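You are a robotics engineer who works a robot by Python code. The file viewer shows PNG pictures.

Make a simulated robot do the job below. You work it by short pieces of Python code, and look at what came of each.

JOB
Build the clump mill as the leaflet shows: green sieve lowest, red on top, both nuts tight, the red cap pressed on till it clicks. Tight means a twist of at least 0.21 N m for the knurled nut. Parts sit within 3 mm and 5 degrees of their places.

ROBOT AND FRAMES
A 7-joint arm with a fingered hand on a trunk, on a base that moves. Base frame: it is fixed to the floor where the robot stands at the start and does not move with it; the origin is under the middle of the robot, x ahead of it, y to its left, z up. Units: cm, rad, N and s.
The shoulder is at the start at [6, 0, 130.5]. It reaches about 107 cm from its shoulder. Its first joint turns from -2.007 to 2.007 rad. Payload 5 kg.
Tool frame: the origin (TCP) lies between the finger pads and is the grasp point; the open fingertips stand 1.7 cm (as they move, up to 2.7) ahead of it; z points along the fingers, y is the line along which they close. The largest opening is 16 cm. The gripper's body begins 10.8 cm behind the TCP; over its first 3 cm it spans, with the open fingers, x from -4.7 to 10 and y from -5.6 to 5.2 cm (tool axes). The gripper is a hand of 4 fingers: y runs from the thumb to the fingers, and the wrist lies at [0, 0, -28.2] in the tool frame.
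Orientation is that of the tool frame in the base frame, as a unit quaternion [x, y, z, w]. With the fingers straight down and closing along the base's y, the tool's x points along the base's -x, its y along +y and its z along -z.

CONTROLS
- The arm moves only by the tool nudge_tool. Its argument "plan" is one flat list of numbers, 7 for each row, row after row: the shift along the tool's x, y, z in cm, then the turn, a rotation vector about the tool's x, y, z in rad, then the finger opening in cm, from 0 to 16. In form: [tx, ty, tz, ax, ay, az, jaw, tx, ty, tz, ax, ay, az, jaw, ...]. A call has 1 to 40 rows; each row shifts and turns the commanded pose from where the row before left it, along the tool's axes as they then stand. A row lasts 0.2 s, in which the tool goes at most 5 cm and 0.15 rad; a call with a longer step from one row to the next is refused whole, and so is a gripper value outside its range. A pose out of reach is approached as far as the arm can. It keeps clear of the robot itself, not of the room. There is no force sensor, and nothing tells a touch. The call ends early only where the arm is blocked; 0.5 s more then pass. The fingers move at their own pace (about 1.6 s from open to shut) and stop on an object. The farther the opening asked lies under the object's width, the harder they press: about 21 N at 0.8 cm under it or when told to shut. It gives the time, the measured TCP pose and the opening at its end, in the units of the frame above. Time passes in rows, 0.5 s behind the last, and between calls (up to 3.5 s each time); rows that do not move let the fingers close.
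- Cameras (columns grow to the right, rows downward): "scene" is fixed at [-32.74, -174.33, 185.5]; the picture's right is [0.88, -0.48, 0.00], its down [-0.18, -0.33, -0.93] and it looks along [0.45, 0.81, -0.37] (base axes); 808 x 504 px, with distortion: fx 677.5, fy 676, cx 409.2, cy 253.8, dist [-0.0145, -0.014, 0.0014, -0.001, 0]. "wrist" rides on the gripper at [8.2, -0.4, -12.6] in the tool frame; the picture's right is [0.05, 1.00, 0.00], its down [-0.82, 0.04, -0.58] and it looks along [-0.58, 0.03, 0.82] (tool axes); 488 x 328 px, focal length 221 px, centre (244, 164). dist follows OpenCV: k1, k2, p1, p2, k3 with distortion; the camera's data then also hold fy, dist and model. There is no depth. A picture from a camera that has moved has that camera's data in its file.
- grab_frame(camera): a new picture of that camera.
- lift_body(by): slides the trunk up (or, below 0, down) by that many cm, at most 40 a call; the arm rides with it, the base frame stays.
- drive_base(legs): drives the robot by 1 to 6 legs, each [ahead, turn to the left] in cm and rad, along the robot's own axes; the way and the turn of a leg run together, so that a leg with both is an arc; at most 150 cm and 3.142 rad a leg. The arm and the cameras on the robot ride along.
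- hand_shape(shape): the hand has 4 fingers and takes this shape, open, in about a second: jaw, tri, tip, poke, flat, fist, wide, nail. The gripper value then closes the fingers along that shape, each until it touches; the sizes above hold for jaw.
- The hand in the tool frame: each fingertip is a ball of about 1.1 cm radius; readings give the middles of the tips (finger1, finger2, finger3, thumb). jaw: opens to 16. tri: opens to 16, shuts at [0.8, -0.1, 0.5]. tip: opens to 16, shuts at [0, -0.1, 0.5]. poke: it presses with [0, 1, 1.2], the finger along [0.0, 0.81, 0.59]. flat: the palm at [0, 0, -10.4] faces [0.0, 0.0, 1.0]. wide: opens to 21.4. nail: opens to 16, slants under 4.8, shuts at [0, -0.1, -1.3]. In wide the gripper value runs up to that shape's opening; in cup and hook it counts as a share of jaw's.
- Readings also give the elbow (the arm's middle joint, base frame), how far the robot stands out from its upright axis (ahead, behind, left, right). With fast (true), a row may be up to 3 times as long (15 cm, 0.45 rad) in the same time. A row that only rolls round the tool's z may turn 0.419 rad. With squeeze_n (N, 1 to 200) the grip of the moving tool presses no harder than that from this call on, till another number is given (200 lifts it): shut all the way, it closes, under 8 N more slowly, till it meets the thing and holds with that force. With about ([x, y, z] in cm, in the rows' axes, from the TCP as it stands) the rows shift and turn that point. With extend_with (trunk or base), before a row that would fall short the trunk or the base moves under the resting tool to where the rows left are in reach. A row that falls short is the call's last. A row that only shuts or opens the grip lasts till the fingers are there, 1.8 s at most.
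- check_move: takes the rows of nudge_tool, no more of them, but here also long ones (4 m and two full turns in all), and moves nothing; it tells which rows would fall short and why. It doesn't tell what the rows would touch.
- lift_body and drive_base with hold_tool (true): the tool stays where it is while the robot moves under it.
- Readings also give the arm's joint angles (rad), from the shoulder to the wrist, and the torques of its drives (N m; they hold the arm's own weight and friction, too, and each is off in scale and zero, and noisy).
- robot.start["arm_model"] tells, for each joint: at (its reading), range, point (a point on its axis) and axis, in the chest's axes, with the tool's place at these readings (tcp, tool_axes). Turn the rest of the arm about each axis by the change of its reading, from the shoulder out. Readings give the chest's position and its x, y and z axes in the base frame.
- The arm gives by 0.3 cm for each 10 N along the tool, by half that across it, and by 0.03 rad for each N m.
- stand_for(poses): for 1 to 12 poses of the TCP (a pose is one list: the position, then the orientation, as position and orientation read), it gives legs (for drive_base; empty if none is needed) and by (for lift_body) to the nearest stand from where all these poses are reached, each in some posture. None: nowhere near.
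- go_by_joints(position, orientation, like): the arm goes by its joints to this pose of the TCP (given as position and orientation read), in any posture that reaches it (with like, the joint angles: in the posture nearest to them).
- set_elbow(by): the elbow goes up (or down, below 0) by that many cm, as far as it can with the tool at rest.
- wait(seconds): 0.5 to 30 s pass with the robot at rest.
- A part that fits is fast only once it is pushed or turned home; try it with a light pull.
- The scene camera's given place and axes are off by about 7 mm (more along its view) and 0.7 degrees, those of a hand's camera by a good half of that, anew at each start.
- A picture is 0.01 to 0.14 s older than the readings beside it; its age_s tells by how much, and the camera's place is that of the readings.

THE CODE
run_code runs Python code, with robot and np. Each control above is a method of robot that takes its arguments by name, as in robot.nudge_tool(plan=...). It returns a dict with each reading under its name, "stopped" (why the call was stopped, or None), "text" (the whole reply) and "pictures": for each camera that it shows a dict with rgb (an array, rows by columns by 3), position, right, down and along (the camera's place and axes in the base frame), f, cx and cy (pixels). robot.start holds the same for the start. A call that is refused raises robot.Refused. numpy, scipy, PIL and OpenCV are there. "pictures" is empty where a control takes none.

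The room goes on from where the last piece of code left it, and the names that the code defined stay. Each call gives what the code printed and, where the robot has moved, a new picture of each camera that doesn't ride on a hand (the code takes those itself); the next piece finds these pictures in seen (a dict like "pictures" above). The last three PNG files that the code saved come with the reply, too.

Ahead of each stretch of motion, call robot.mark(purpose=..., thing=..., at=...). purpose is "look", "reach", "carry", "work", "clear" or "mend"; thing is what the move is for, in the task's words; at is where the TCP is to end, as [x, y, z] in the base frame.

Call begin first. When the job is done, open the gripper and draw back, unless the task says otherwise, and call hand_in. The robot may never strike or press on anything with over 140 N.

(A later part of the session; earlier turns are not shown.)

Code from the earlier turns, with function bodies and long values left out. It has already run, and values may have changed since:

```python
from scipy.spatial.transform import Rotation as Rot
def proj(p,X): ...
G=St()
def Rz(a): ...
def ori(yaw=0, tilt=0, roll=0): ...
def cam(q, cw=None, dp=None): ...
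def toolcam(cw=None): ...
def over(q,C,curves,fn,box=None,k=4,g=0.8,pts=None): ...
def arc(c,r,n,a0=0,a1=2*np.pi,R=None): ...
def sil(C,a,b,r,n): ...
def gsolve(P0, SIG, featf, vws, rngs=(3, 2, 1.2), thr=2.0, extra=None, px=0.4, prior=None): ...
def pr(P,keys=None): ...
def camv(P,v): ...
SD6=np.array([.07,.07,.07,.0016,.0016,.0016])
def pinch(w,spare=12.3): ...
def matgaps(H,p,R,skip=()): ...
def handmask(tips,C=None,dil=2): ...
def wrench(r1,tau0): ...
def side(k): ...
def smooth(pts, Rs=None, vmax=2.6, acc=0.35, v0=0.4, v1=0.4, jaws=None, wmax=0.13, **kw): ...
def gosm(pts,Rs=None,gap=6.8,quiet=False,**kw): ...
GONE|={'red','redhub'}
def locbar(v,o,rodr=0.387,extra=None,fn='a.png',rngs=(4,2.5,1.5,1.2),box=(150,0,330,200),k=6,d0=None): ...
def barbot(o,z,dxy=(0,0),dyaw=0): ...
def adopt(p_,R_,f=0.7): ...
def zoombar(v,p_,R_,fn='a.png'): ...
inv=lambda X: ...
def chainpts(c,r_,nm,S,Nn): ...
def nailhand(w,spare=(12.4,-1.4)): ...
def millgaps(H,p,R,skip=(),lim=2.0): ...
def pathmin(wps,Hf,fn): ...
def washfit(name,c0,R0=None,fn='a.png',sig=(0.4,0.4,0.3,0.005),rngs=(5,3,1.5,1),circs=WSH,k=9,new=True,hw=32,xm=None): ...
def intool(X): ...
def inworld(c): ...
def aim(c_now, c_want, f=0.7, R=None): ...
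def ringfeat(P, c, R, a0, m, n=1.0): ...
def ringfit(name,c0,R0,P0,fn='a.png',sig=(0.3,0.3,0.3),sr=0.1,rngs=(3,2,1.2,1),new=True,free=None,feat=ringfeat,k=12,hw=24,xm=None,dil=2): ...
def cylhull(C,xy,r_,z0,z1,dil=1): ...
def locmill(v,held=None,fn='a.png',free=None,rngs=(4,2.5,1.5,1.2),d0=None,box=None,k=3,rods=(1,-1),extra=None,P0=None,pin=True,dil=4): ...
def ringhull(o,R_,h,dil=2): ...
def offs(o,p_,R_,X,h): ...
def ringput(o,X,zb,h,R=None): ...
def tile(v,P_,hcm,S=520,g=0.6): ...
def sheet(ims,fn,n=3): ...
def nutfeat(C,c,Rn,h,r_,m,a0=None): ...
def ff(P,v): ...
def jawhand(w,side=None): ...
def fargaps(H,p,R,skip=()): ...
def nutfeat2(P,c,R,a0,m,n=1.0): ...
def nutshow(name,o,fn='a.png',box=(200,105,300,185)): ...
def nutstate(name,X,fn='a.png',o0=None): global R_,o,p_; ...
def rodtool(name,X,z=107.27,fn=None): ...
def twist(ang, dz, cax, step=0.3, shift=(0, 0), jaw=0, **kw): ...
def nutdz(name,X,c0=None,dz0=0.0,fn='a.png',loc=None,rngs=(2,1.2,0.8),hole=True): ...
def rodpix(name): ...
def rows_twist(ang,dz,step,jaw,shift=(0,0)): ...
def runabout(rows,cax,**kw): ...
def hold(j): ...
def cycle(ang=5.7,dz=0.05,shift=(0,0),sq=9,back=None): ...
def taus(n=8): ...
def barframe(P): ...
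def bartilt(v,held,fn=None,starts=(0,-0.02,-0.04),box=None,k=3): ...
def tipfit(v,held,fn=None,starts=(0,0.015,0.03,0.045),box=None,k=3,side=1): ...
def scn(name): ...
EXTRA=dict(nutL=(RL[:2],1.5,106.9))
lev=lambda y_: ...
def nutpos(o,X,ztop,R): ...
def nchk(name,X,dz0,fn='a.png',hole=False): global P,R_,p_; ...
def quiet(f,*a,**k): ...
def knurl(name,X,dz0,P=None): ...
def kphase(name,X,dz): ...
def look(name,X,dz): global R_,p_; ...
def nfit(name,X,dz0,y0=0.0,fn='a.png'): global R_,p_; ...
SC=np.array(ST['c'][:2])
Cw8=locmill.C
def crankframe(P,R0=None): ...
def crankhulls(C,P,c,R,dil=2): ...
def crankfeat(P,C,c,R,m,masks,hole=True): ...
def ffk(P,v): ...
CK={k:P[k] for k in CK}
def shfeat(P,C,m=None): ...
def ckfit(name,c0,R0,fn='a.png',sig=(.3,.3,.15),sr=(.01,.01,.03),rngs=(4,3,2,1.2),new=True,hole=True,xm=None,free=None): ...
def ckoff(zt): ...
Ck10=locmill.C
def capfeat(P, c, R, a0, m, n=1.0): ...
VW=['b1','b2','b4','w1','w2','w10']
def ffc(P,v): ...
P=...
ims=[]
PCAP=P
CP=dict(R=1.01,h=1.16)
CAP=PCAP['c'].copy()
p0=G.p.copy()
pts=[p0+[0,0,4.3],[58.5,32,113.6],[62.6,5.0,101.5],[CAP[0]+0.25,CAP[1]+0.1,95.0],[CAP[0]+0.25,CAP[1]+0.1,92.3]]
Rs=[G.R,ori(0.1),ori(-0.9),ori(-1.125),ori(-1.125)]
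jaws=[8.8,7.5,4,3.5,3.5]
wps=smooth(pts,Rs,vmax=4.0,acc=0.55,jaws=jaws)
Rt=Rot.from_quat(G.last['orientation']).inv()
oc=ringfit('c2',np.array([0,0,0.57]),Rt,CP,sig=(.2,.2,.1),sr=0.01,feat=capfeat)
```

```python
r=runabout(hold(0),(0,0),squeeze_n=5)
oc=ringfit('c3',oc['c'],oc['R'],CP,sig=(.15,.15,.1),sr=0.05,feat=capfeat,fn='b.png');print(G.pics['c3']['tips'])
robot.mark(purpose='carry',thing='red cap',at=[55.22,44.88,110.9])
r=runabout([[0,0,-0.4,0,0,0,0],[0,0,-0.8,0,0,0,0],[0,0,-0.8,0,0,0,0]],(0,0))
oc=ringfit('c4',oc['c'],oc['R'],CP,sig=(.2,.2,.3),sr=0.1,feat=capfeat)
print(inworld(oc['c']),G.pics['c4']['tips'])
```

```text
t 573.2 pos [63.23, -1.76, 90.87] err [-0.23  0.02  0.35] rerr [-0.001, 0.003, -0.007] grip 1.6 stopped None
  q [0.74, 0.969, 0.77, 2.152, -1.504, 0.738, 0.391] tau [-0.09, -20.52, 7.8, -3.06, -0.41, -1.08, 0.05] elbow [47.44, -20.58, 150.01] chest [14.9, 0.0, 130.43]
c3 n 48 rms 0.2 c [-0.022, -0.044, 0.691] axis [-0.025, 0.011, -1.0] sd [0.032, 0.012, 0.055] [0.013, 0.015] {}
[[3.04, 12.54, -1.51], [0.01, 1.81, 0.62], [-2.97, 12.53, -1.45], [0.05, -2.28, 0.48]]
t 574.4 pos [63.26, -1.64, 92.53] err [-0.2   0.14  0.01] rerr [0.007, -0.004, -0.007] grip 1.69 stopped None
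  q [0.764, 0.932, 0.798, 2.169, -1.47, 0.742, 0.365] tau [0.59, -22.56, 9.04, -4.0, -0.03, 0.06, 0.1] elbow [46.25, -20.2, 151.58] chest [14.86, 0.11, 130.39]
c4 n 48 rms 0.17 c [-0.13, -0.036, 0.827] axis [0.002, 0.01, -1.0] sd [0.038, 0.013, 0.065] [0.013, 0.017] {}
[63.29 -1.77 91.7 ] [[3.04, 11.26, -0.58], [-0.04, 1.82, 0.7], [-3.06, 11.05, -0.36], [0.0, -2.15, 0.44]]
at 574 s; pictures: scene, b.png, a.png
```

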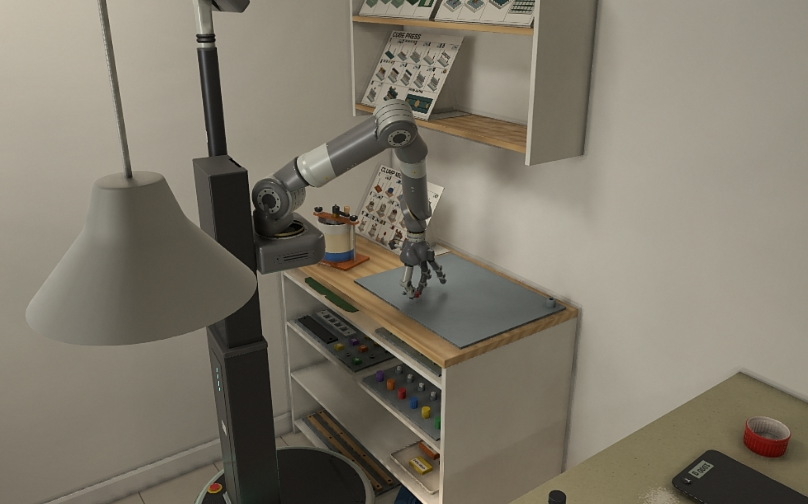

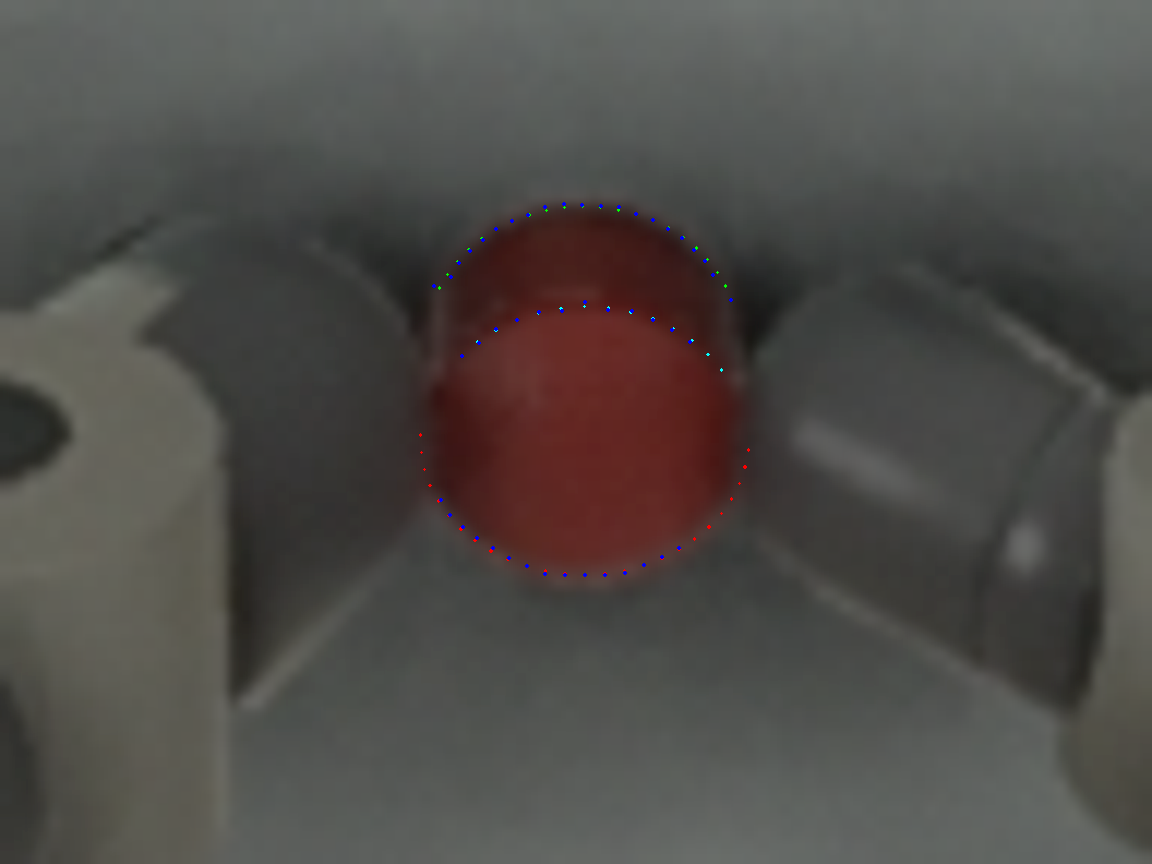

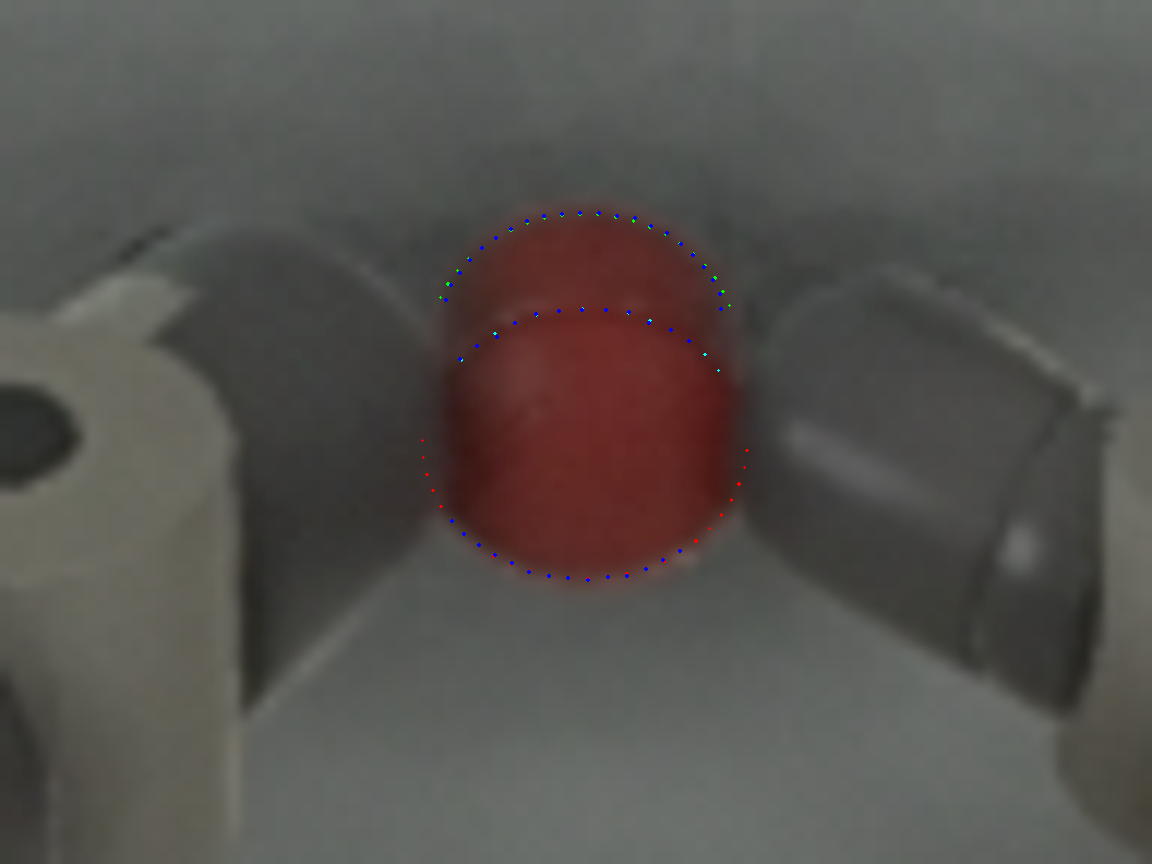

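```python
r=robot.wait(seconds=0.5);G.last=r
oc2=ringfit('c5',oc['c'],oc['R'],CP,sig=(.2,.2,.3),sr=0.1,feat=capfeat)
print(G.pics['c5']['tips'],r['grip_width'],r['time'])
T=toolcam();print(proj(T,oc['c'][None]),proj(T,oc2['c'][None]))
```

```text
c5 n 47 rms 0.17 c [-0.143, -0.031, 0.84] axis [0.005, -0.015, -1.0] sd [0.039, 0.014, 0.065] [0.014, 0.017] {}
[[3.02, 11.01, -0.4], [-0.04, 1.82, 0.7], [-3.02, 10.83, -0.43], [0.0, -2.15, 0.44]] 1.77 574.9
[[245.26 154.7 ]] [[245.31 154.76]]
at 575 s; pictures: scene, a.png
```

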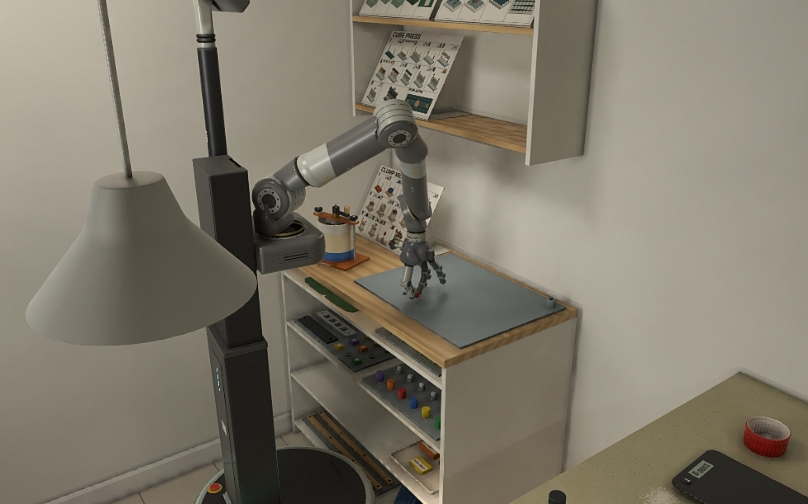

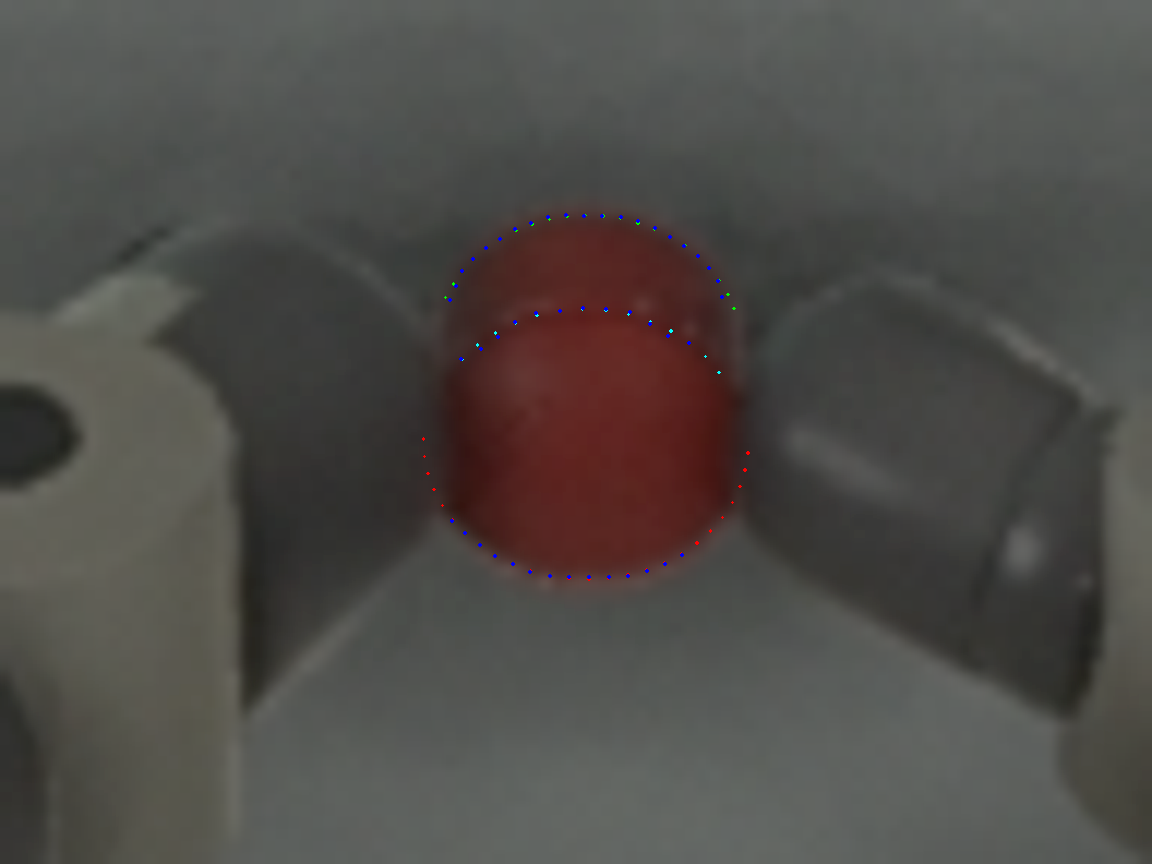

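```python
oc=oc2;Rc=ori(-1.125)
pT=np.array([*SC,110.9])-Rc.apply(oc['c']+[0,0,1.16])-[0.15,0,0];print(pT)
p0=G.p.copy()
pts=[p0+[0,0.3,4.0],[62.5,10,106.5],[57.8,32,114.4],[pT[0]+0.1,pT[1]-1.2,114.1],pT]
wps=smooth(pts,None,vmax=3.6,acc=0.45)
print(pathmin(wps,lambda j:pinch(1.7,9.5),lambda H,p,R:millgaps(H,p,R,lim=4)))
r=gosm(pts,None,vmax=3.6,acc=0.45)
oc=ringfit('c6',oc['c'],oc['R'],CP,sig=(.1,.1,.1),sr=0.06,feat=capfeat)
def crankmask(C,yaw=1.947):
    return np.any(crankhulls(C,CK,np.array([*SC,106.75]),Rz(yaw+np.pi),4),axis=0)
p_,R_=locmill('c6',ringhull(oc,1.05,1.16,4)|crankmask(cam(G.pics['c6'])),fn='b.png')
offs(oc,p_,R_,np.array([*SC,109.94]),1.16)
```

```text
[ 55.04  45.02 112.9 ]
{'knob': (2.1, 'f2', 18), 'shaft': (1.5, 'f2', 23), 'hub': (2.3, 'f2', 23)}
24 rows, shelf 15.2
t 580.0 pos [55.14, 45.18, 113.01] err [0.1  0.16 0.11] rerr [0.003, 0.001, -0.007] grip 1.78 stopped None
  q [-0.171, 0.82, 1.077, 1.695, -1.164, 1.326, 0.675] tau [1.0, -25.49, 9.73, -7.48, -0.03, -0.06, 0.12] elbow [49.39, 8.77, 155.66] chest [14.81, 0.06, 130.45]
c6 n 42 rms 0.2 c [-0.068, -0.022, 0.667] axis [0.002, 0.003, -1.0] sd [0.035, 0.014, 0.06] [0.014, 0.017] {}
loc n 137 rms 0.21 d [-0.098, -0.067, -0.044, -0.001, -0.001, -0.001] sd [0.012, 0.013, 0.018, 0.001, 0.001, 0.001] {}
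hole-rod in tool axes [0.181, -0.043, -1.123] axis [0.001, 0.0, 1.0] p-G.p [0.057, 0.069, -0.009]
at 580 s; pictures: scene, a.png, b.png
```

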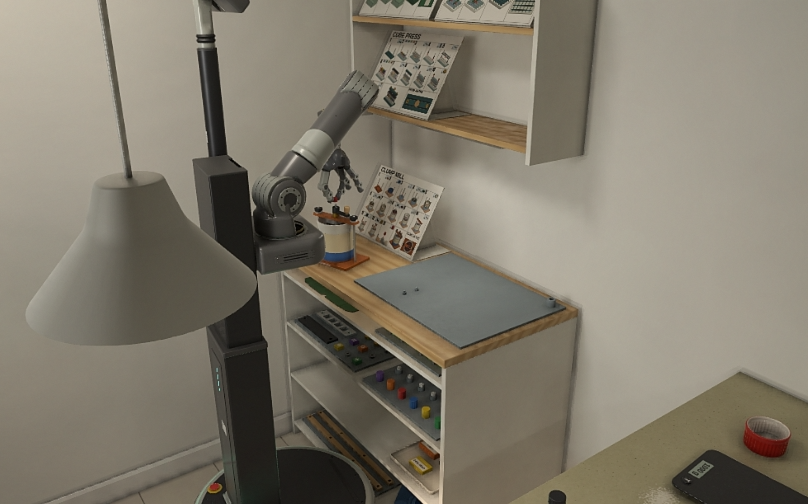

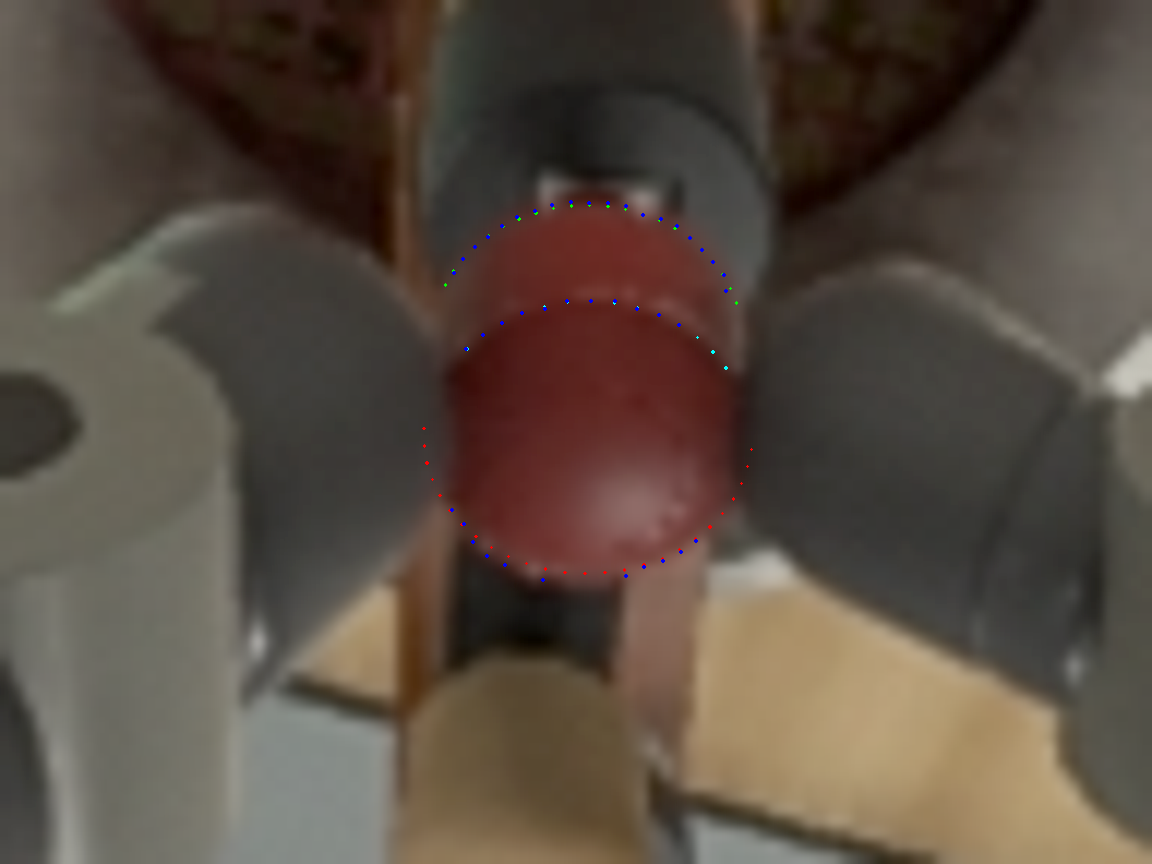

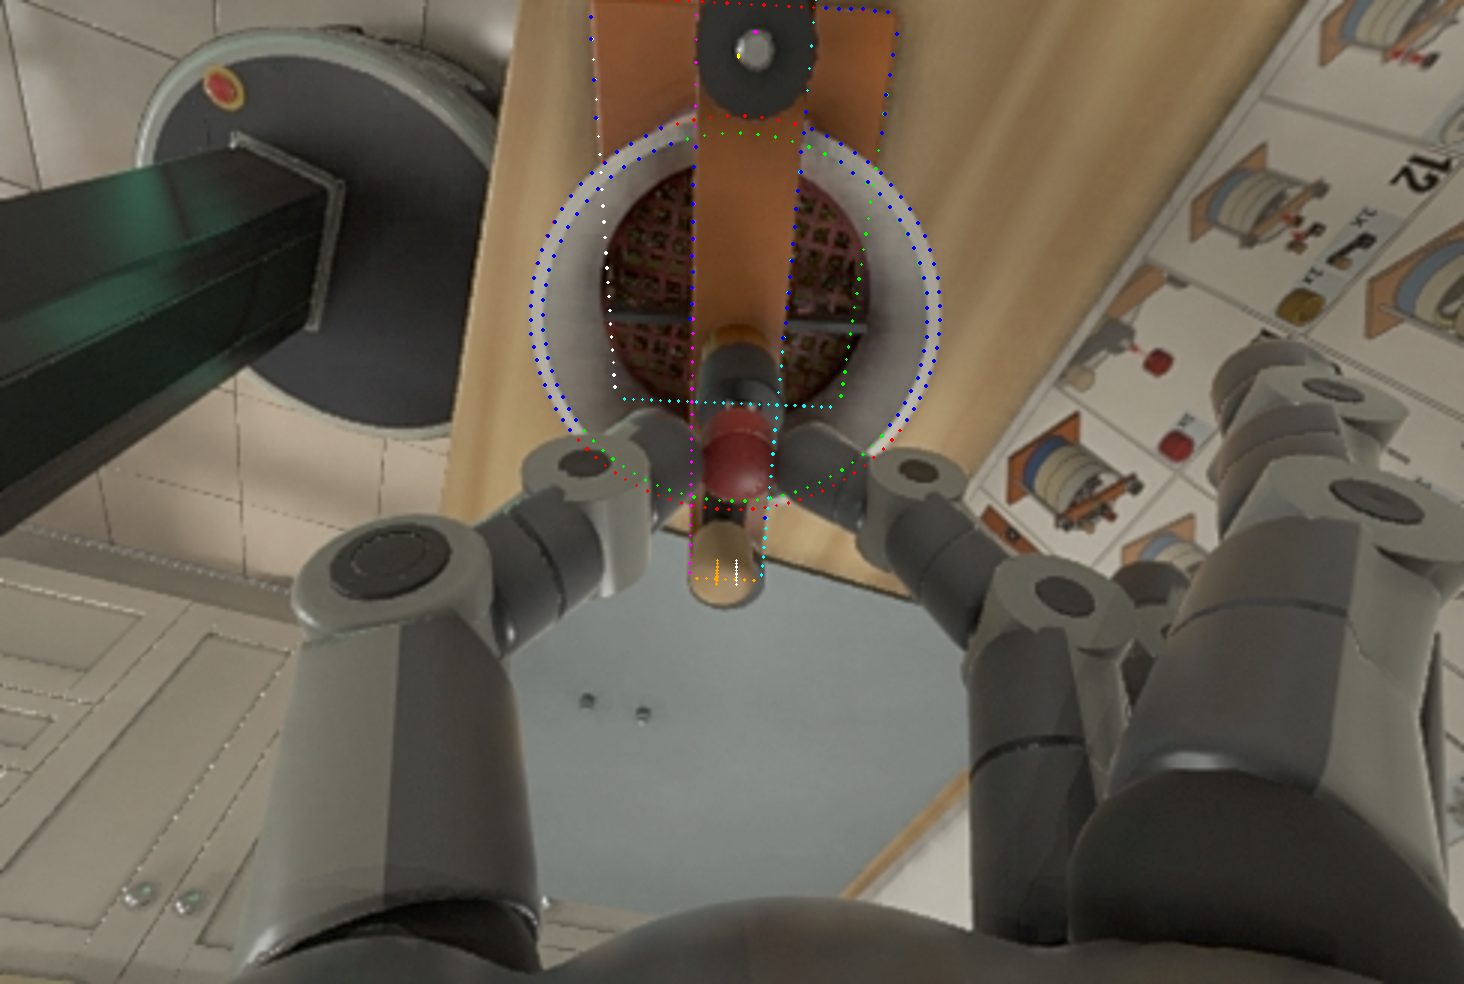

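```python
CS={'k10':Ck10,'w8':Cw8}
def ffp(P,v):
    C=CS[v];cl=C['position']-P['c'];a0=np.arctan2(cl[1],cl[0])
    return C,[(*arc(P['c']-[0,0,0.08],P['r'],16,a0+1.3,a0+2*np.pi-1.3),None,None)]+[(a,b,None,None) for a,b in sil(C,P['c']-[0,0,0.55],P['c']-[0,0,0.15],P['r'],4)]
for vs in(['k10'],['w8'],['k10','w8']):
    P=gsolve(dict(c=np.array([*SC,109.94]),r=0.37),dict(c=np.array([.15,.15,.1 if len(vs)>1 else .01]),r=.03),ffp,vs,rngs=(2,1.5,1.2));pr(P);print(Rc.inv().apply(P['c']-[*SC,109.94]))
ims=[]
for v in CS:
    C,F=ffp(P,v);u,w_=proj(C,P['c'][None]-[0,0,.4])[0]
    ims.append(over(G.pics[v],C,[f[0] for f in F],None,(int(u-16),int(w_-16),int(u+16),int(w_+16)),20,g=0.7,pts=P['_pts'][v]))
sheet(ims,'a.png',2);PIN_=P['c'].copy()
```

```text
n 21 rms 0.36 {'c': [55.415, 44.905, 109.941], 'r': 0.376}
[-0.06  0.19 -0.  ]
n 15 rms 0.33 {'c': [55.214, 44.884, 109.94], 'r': 0.374}
[ 0.01 -0.    0.  ]
n 40 rms 0.59 {'c': [55.326, 44.832, 109.898], 'r': 0.347}
[-0.09  0.07  0.04]
at 580 s; pictures: a.png
```

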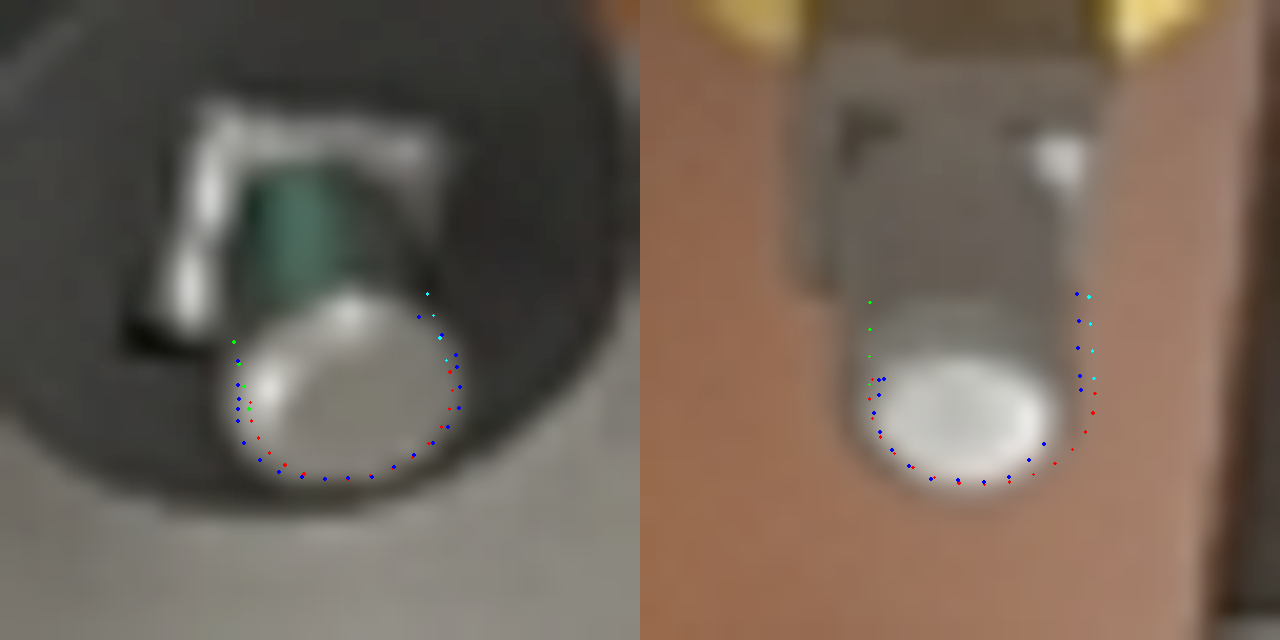

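```python
Cc6=locmill.C;CS['c6']=Cc6
def ckworld(vs,P0=None,held={},fn='a.png',free=None,hw=(45,45),k=9,ctr=1.5):
    R0=Rz(1.97+np.pi);MS={}
    def ff(P,v):
        C=CS[v];c,R=crankframe(P,R0);cl=R0.inv().apply(C['position']-np.array([*SC,106.7]));crankfeat.a0=np.arctan2(cl[1],cl[0]);crankfeat.s=np.sign(cl[1])
        if v not in MS: MS[v]=(handmask(G.pics[v]['tips'],dil=3)|held.get(v,False)|cylhull(C,PIN_[:2],0.45,108.9,110.1,2),crankhulls(C,P,c,R))
        return C,crankfeat(P,C,c,R,*MS[v],hole=False)
    P=dict(CK,c=np.array([SC[0]+0.04,SC[1]-0.08,106.78]),rv=np.array([0,0.03,-0.02])) if P0 is None else P0
    for it in range(2):
        MS.clear();P=gsolve({k_:v for k_,v in P.items() if k_[0]!='_'},dict(c=np.array([.15,.15,.15]),rv=np.array([.03,.03,.06])),ff,vs,rngs=(3,2,1.2) if it==0 else (1.5,1.2))
    c,R=crankframe(P,R0);a=R.apply([-1,0,0]);top=c+R.apply([0,0,2.22])
    print('n',P['_n'],'rms',round(P['_rms'],2),'bottom',c.round(3),'top',top.round(3).tolist(),'top off (along to L, across)',Rc.inv().apply(top-[*SC,0]).round(3).tolist()[:2],'axis',R.apply([0,0,1]).round(3).tolist(),'yaw',round(np.arctan2(a[1],a[0]),3),P['_sd'])
    ims=[]
    for v in vs:
        C,F=ff(P,v);u,w_=proj(C,(c+R.apply([ctr,0,1.5]))[None])[0]
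        ims.append(over(G.pics[v],C,[f[0] for f in F],None,(int(u-hw[0]),int(w_-hw[1]),int(u+hw[0]),int(w_+hw[1])),k,g=0.6,pts=P['_pts'][v]))
    if fn: sheet(ims,fn,len(vs))
    return P,top
PK,top=ckworld(['k10','c6'],held={'c6':ringhull(oc,1.05,1.16,4)})
```

```text
n 129 rms 0.34 bottom [ 55.3   44.84 106.81] top [55.318, 44.7, 109.022] top off (along to L, across) [-0.204, 0.011] axis [0.01, -0.063, 0.998] yaw 1.953 {'c': array([0.01, 0.01, 0.01]), 'rv': array([0.01, 0.01, 0.  ])}
at 580 s; pictures: a.png
```

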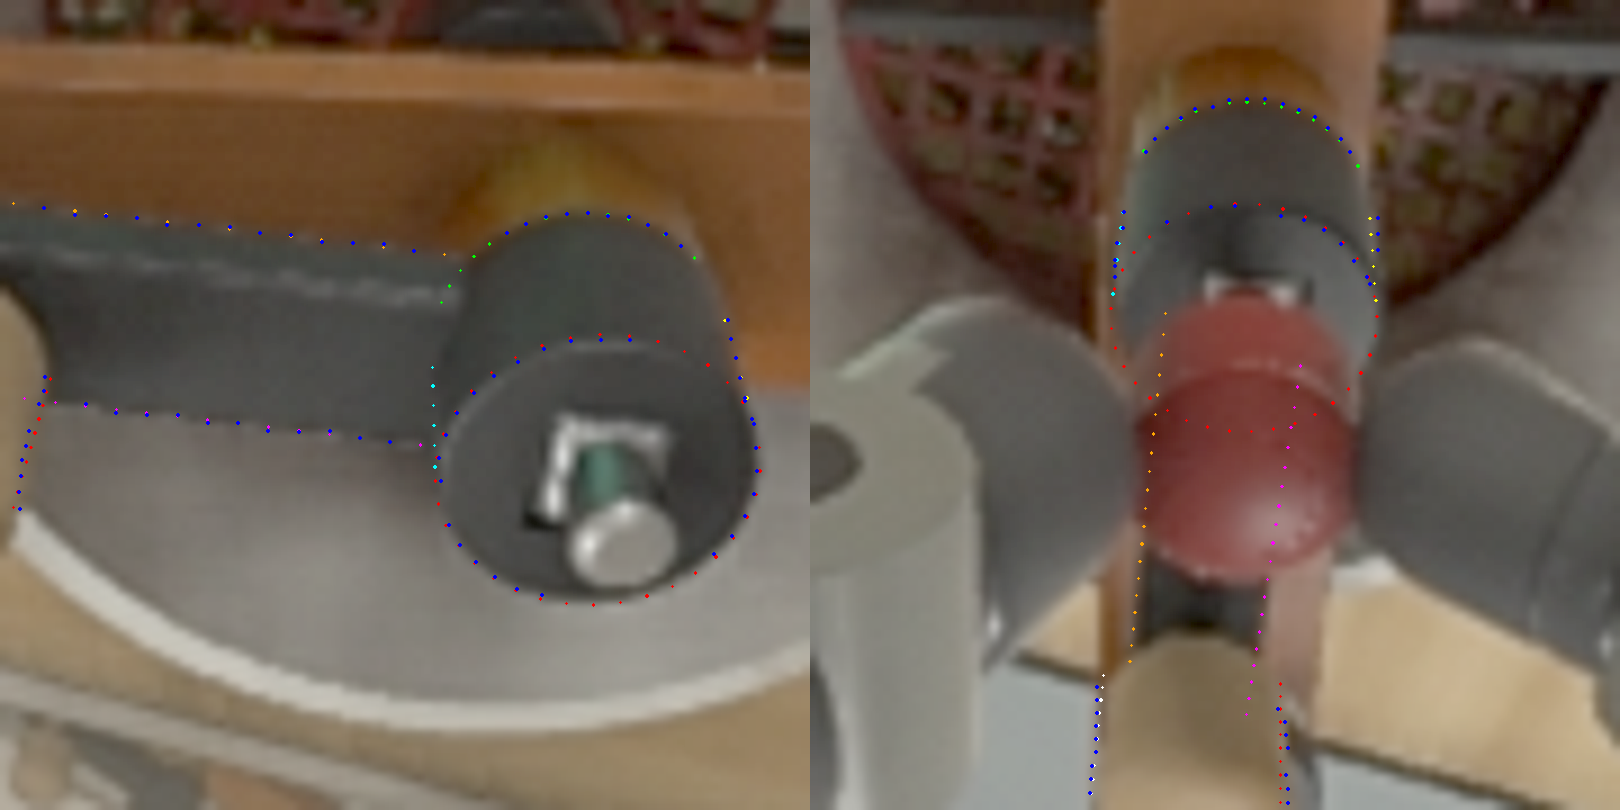

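```python
PINW=np.array([*SC,110.05])+Rc.apply([-0.12,0.04,0]);print(PINW)
def capfix(o,z=0.77):
    # slide the fit along its sight ray to the depth known from the pick
    T=toolcam();d=o['c']-T['position'];return dict(o,c=T['position']+d*(z-T['position'][2])/d[2])
def capoff(name,fn='a.png',z=0.77,sr=0.06,sig=(.1,.1,.1)):
    global oc,p_,R_
    oc=ringfit(name,oc['c'],oc['R'],CP,sig=sig,sr=sr,feat=capfeat,fn=fn)
    p_,R_=locmill(name,ringhull(oc,1.05,1.16,4)|crankmask(cam(G.pics[name])),fn=None);CS[name]=locmill.C
    o=capfix(oc,z) if z else oc;B=p_+R_.apply(o['c']+o['R'].apply([0,0,-1.16]));d=R_.inv().apply(PINW-B)
    print('px',proj(toolcam(),np.array([oc['c'],oc['c']+oc['R'].apply([0,0,-1.16])])).round(2).tolist(),'cap bottom z',round(B[2],3),'to pin (tool)',d.round(3).tolist(),'axis',R_.apply(o['axis']).round(3).tolist(),'TCP z',round(p_[2],3),'cmd',round(G.p[2],3),G.pics[name]['tips'])
    return d
r=runabout([[-0.14,0.05,0.25,0,0,0,0],[-0.07,0.02,0.3,0,0,0,0],[0,0,0.15,0,0,0,0]],(0,0))
d=capoff('c7')
```

```text
[ 55.31  44.79 110.05]
t 581.1 pos [55.5, 44.96, 112.12] err [ 0.31  0.1  -0.08] rerr [0.006, 0.001, -0.007] grip 1.78 stopped None
  q [-0.168, 0.827, 1.07, 1.7, -1.168, 1.311, 0.681] tau [-0.17, -24.5, 9.9, -7.48, -0.28, -0.02, 0.1] elbow [49.67, 8.72, 155.21] chest [14.81, 0.05, 130.45]
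c7 n 45 rms 0.19 c [0.026, -0.038, 0.495] axis [0.013, 0.006, -1.0] sd [0.033, 0.012, 0.055] [0.013, 0.015] {}
loc n 131 rms 0.24 d [-0.069, -0.093, -0.059, -0.001, 0.001, -0.001] sd [0.012, 0.016, 0.017, 0.002, 0.001, 0.001] {}
px [[245.36, 155.36], [245.22, 147.38]] cap bottom z 110.298 to pin (tool) [0.09, -0.03, 0.248] axis [-0.001, 0.009, 1.0] TCP z 112.229 cmd 112.2 [[3.02, 11.01, -0.4], [-0.04, 1.82, 0.7], [-3.02, 10.83, -0.43], [0.0, -2.15, 0.44]]
at 581 s; pictures: scene, a.png
```

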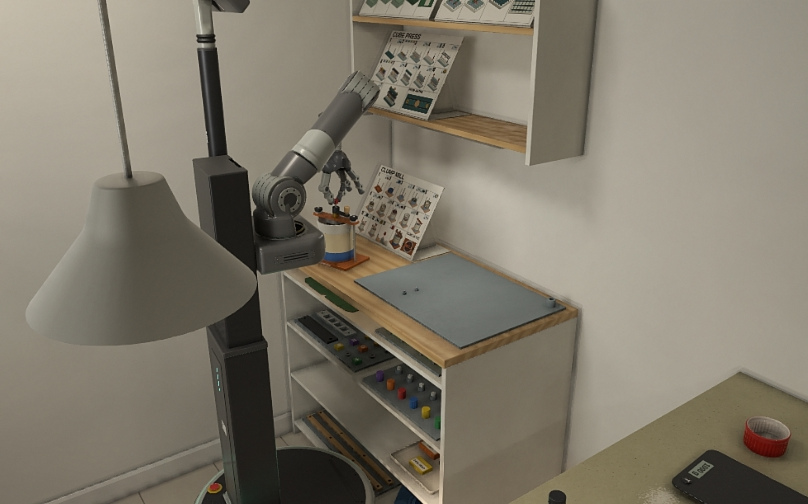

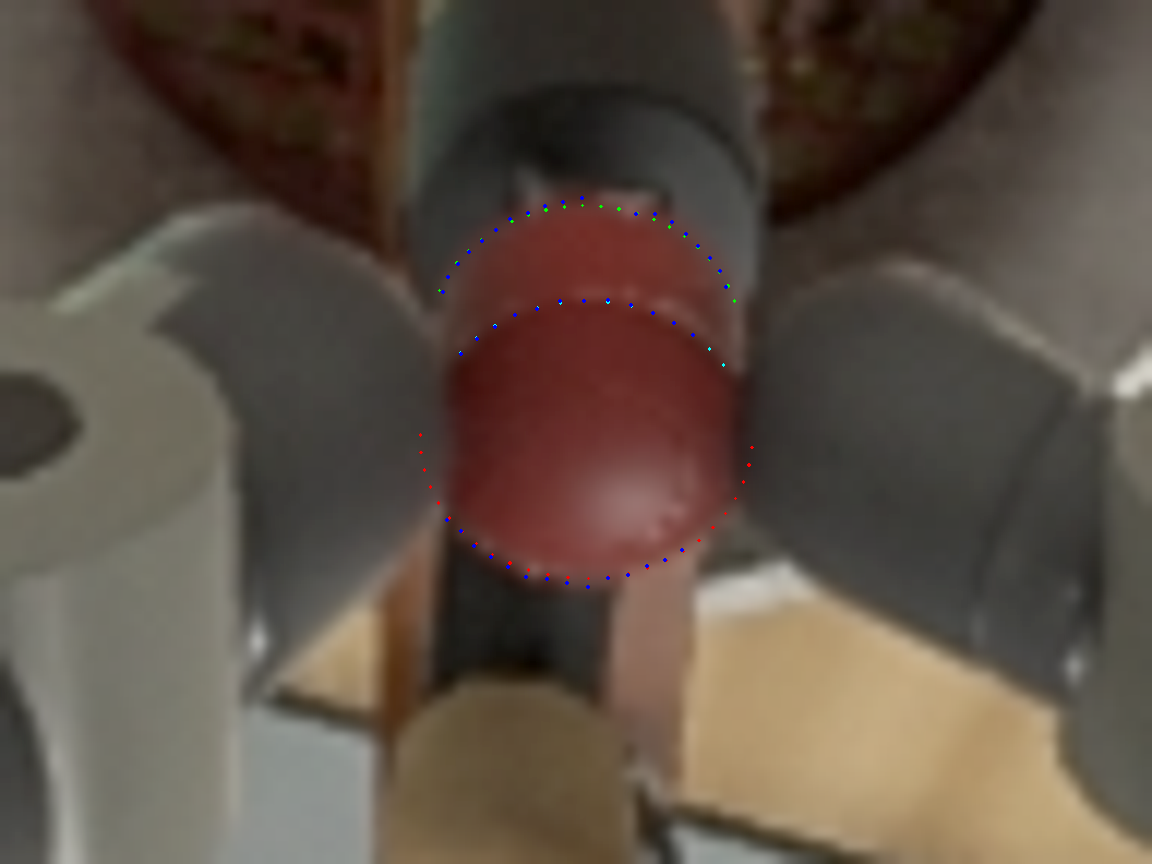

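```python
r=runabout([[0.05,-0.03,0.1,0,0,0,0],[0,0,0.17,0,0,0,0],[0,0,0.18,0,0,0,0],[0,0,0.17,0,0,0,0]],(0,0))
d=capoff('c8')
```

```text
t 582.1 pos [55.48, 44.89, 111.72] err [ 0.34 -0.01  0.14] rerr [0.006, 0.001, -0.008] grip 1.78 stopped None
  q [-0.173, 0.833, 1.063, 1.705, -1.171, 1.3, 0.691] tau [0.5, -25.28, 9.51, -6.68, -0.14, -0.14, 0.23] elbow [49.78, 8.57, 155.14] chest [14.82, 0.05, 130.45]
c8 n 48 rms 0.22 c [0.094, -0.032, 0.386] axis [0.019, 0.008, -1.0] sd [0.032, 0.012, 0.053] [0.013, 0.015] {}
loc n 131 rms 0.25 d [-0.084, -0.049, 0.046, -0.0, -0.0, -0.0] sd [0.012, 0.015, 0.017, 0.002, 0.001, 0.001] {}
px [[245.5, 155.39], [245.31, 147.41]] cap bottom z 109.717 to pin (tool) [0.058, 0.027, -0.332] axis [-0.002, 0.015, 1.0] TCP z 111.648 cmd 111.58 [[3.02, 11.01, -0.4], [-0.04, 1.82, 0.7], [-3.02, 10.83, -0.43], [0.0, -2.15, 0.44]]
at 582 s; pictures: scene, a.png
```

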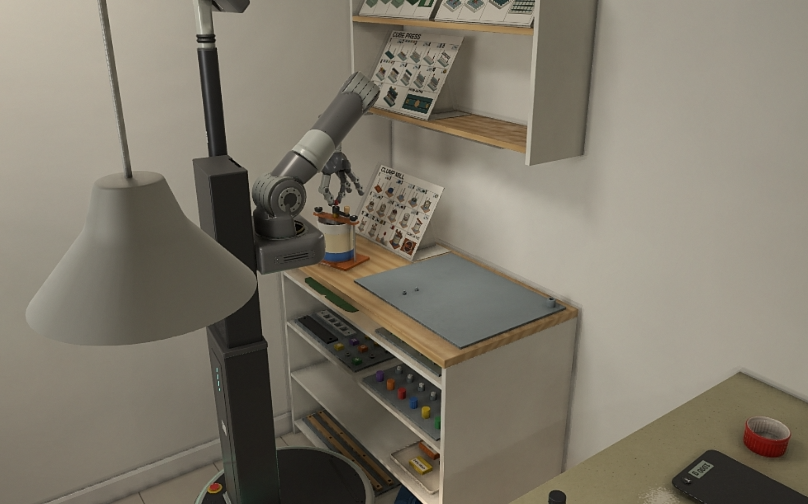

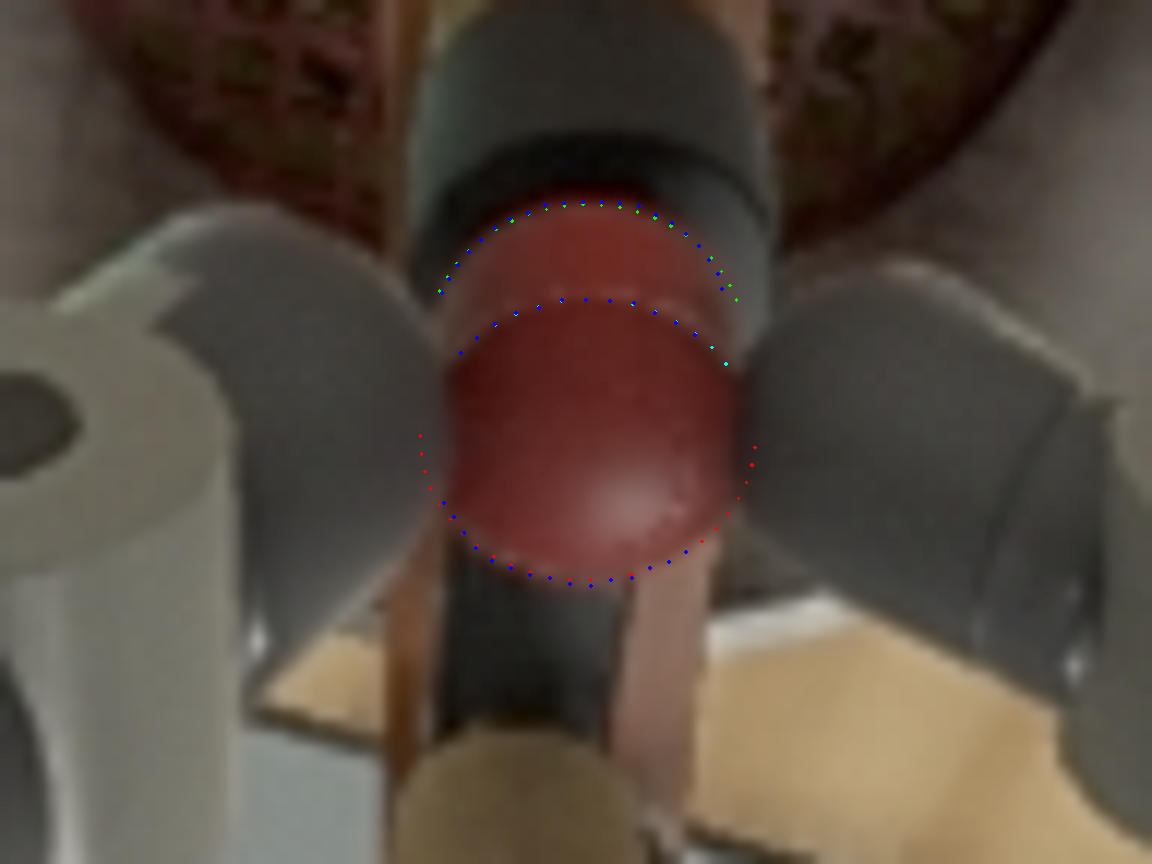

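```python
r=runabout([[0.02,0.01,0.15,0,0,0,0],[0,0,0.2,0,0,0,0],[0,0,0.15,0,0,0,0]],(0,0))
d=capoff('c9')
```

```text
t 583.0 pos [55.45, 45.0, 111.08] err [ 0.31  0.08 -0.  ] rerr [0.006, 0.001, -0.008] grip 1.78 stopped None
  q [-0.176, 0.84, 1.056, 1.709, -1.173, 1.288, 0.7] tau [0.67, -25.81, 10.05, -6.86, -0.08, -0.01, 0.13] elbow [49.86, 9.22, 154.94] chest [14.83, 0.07, 130.45]
c9 n 46 rms 0.15 c [0.141, -0.037, 0.312] axis [0.004, -0.004, -1.0] sd [0.031, 0.013, 0.052] [0.013, 0.016] {}
loc n 126 rms 0.13 d [-0.166, 0.006, -0.039, -0.001, 0.001, -0.001] sd [0.01, 0.014, 0.016, 0.002, 0.001, 0.001] {}
px [[245.47, 155.4], [245.48, 147.19]] cap bottom z 109.172 to pin (tool) [0.011, 0.015, -0.878] axis [-0.006, -0.004, 1.0] TCP z 111.103 cmd 111.08 [[3.02, 11.01, -0.4], [-0.04, 1.82, 0.7], [-3.02, 10.83, -0.43], [0.0, -2.15, 0.44]]
at 583 s; pictures: scene, a.png
```

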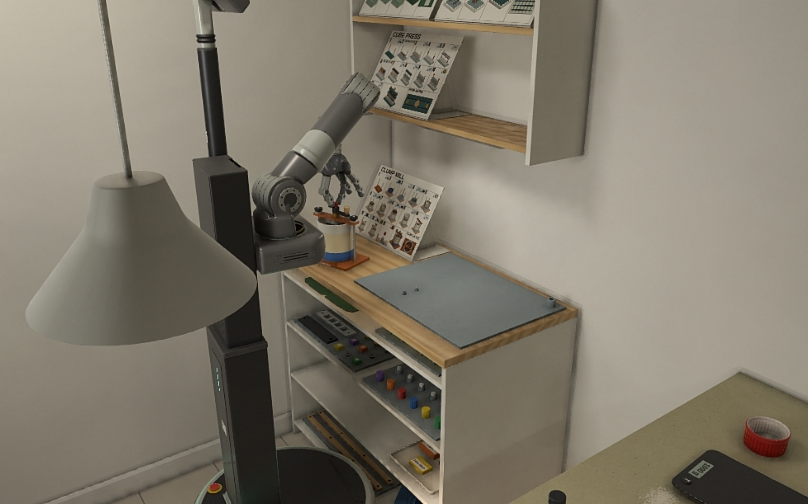

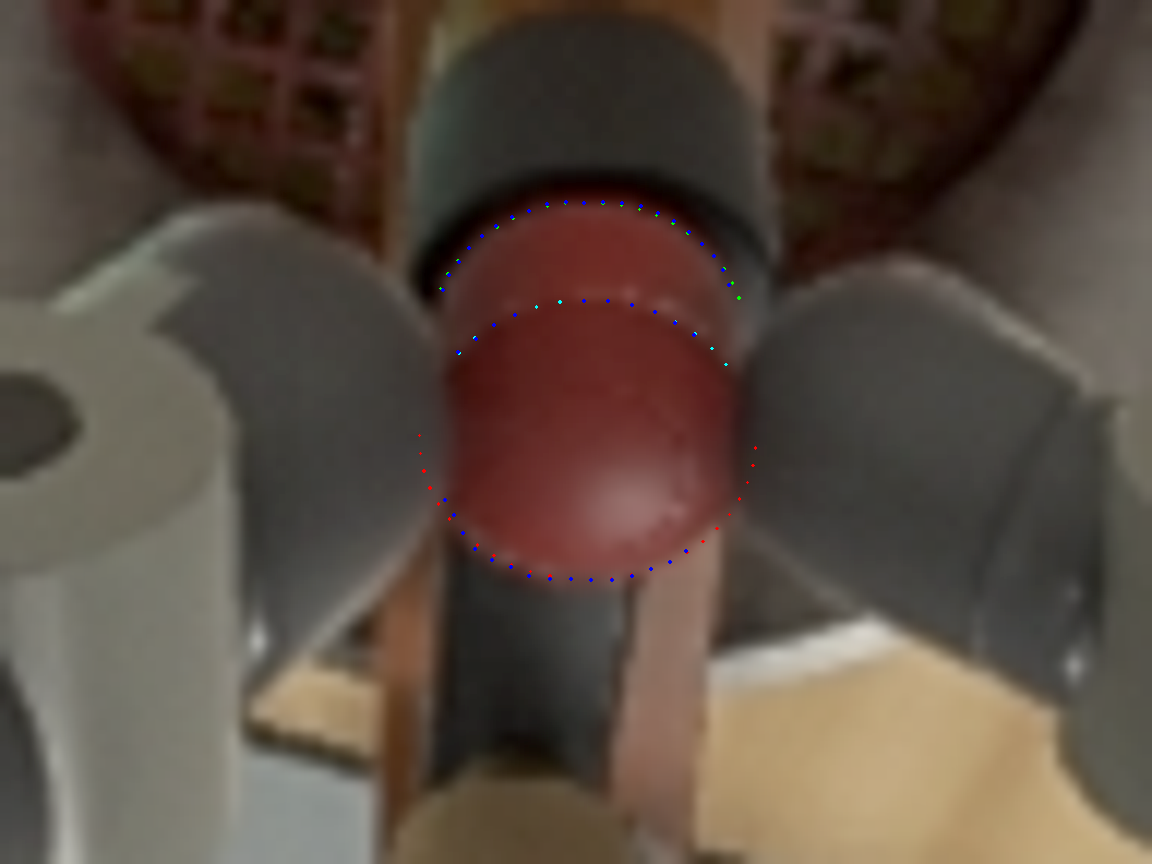

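```python
tau0=np.array([0.5,-25.4,9.8,-6.95,-0.15,-0.05,0.14])
robot.mark(purpose='work',thing='red cap',at=[55.3,44.8,110.6])
def force():
    F,M,r0,u=wrench(G.last,tau0);print('force on hand (base)',F.round(1));return F
r=runabout(hold(0)+[[0,0,0.13,0,0,0,0],[0,0,0.14,0,0,0,0],[0,0,0.13,0,0,0,0]],(0,0),squeeze_n=14)
force();oc['c']=capfix(oc,0.6)['c']
d=capoff('c10',z=0.7,sig=(.1,.1,.12))
```

```text
t 584.2 pos [55.36, 45.02, 110.98] err [0.22 0.1  0.3 ] rerr [0.006, -0.002, -0.007] grip 1.66 stopped None
  q [-0.178, 0.841, 1.054, 1.71, -1.175, 1.283, 0.703] tau [1.27, -24.61, 9.16, -5.6, -0.21, -0.1, 0.21] elbow [49.74, 8.9, 154.74] chest [14.8, 0.03, 130.46]
force on hand (base) [2.  4.4 2.4]
c10 n 43 rms 0.21 c [0.074, -0.028, 0.314] axis [-0.001, 0.008, -1.0] sd [0.035, 0.015, 0.059] [0.016, 0.018] {}
loc n 128 rms 0.21 d [-0.104, -0.07, 0.091, -0.0, -0.001, -0.002] sd [0.01, 0.014, 0.016, 0.002, 0.001, 0.001] {}
px [[245.55, 156.18], [245.37, 147.87]] cap bottom z 109.027 to pin (tool) [0.024, 0.076, -1.022] axis [0.005, -0.004, 1.0] TCP z 110.888 cmd 110.68 [[3.02, 9.63, 0.41], [0.0, 1.64, 0.63], [-3.05, 9.61, 0.33], [0.04, -2.17, 0.38]]
at 584 s; pictures: scene, a.png
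```

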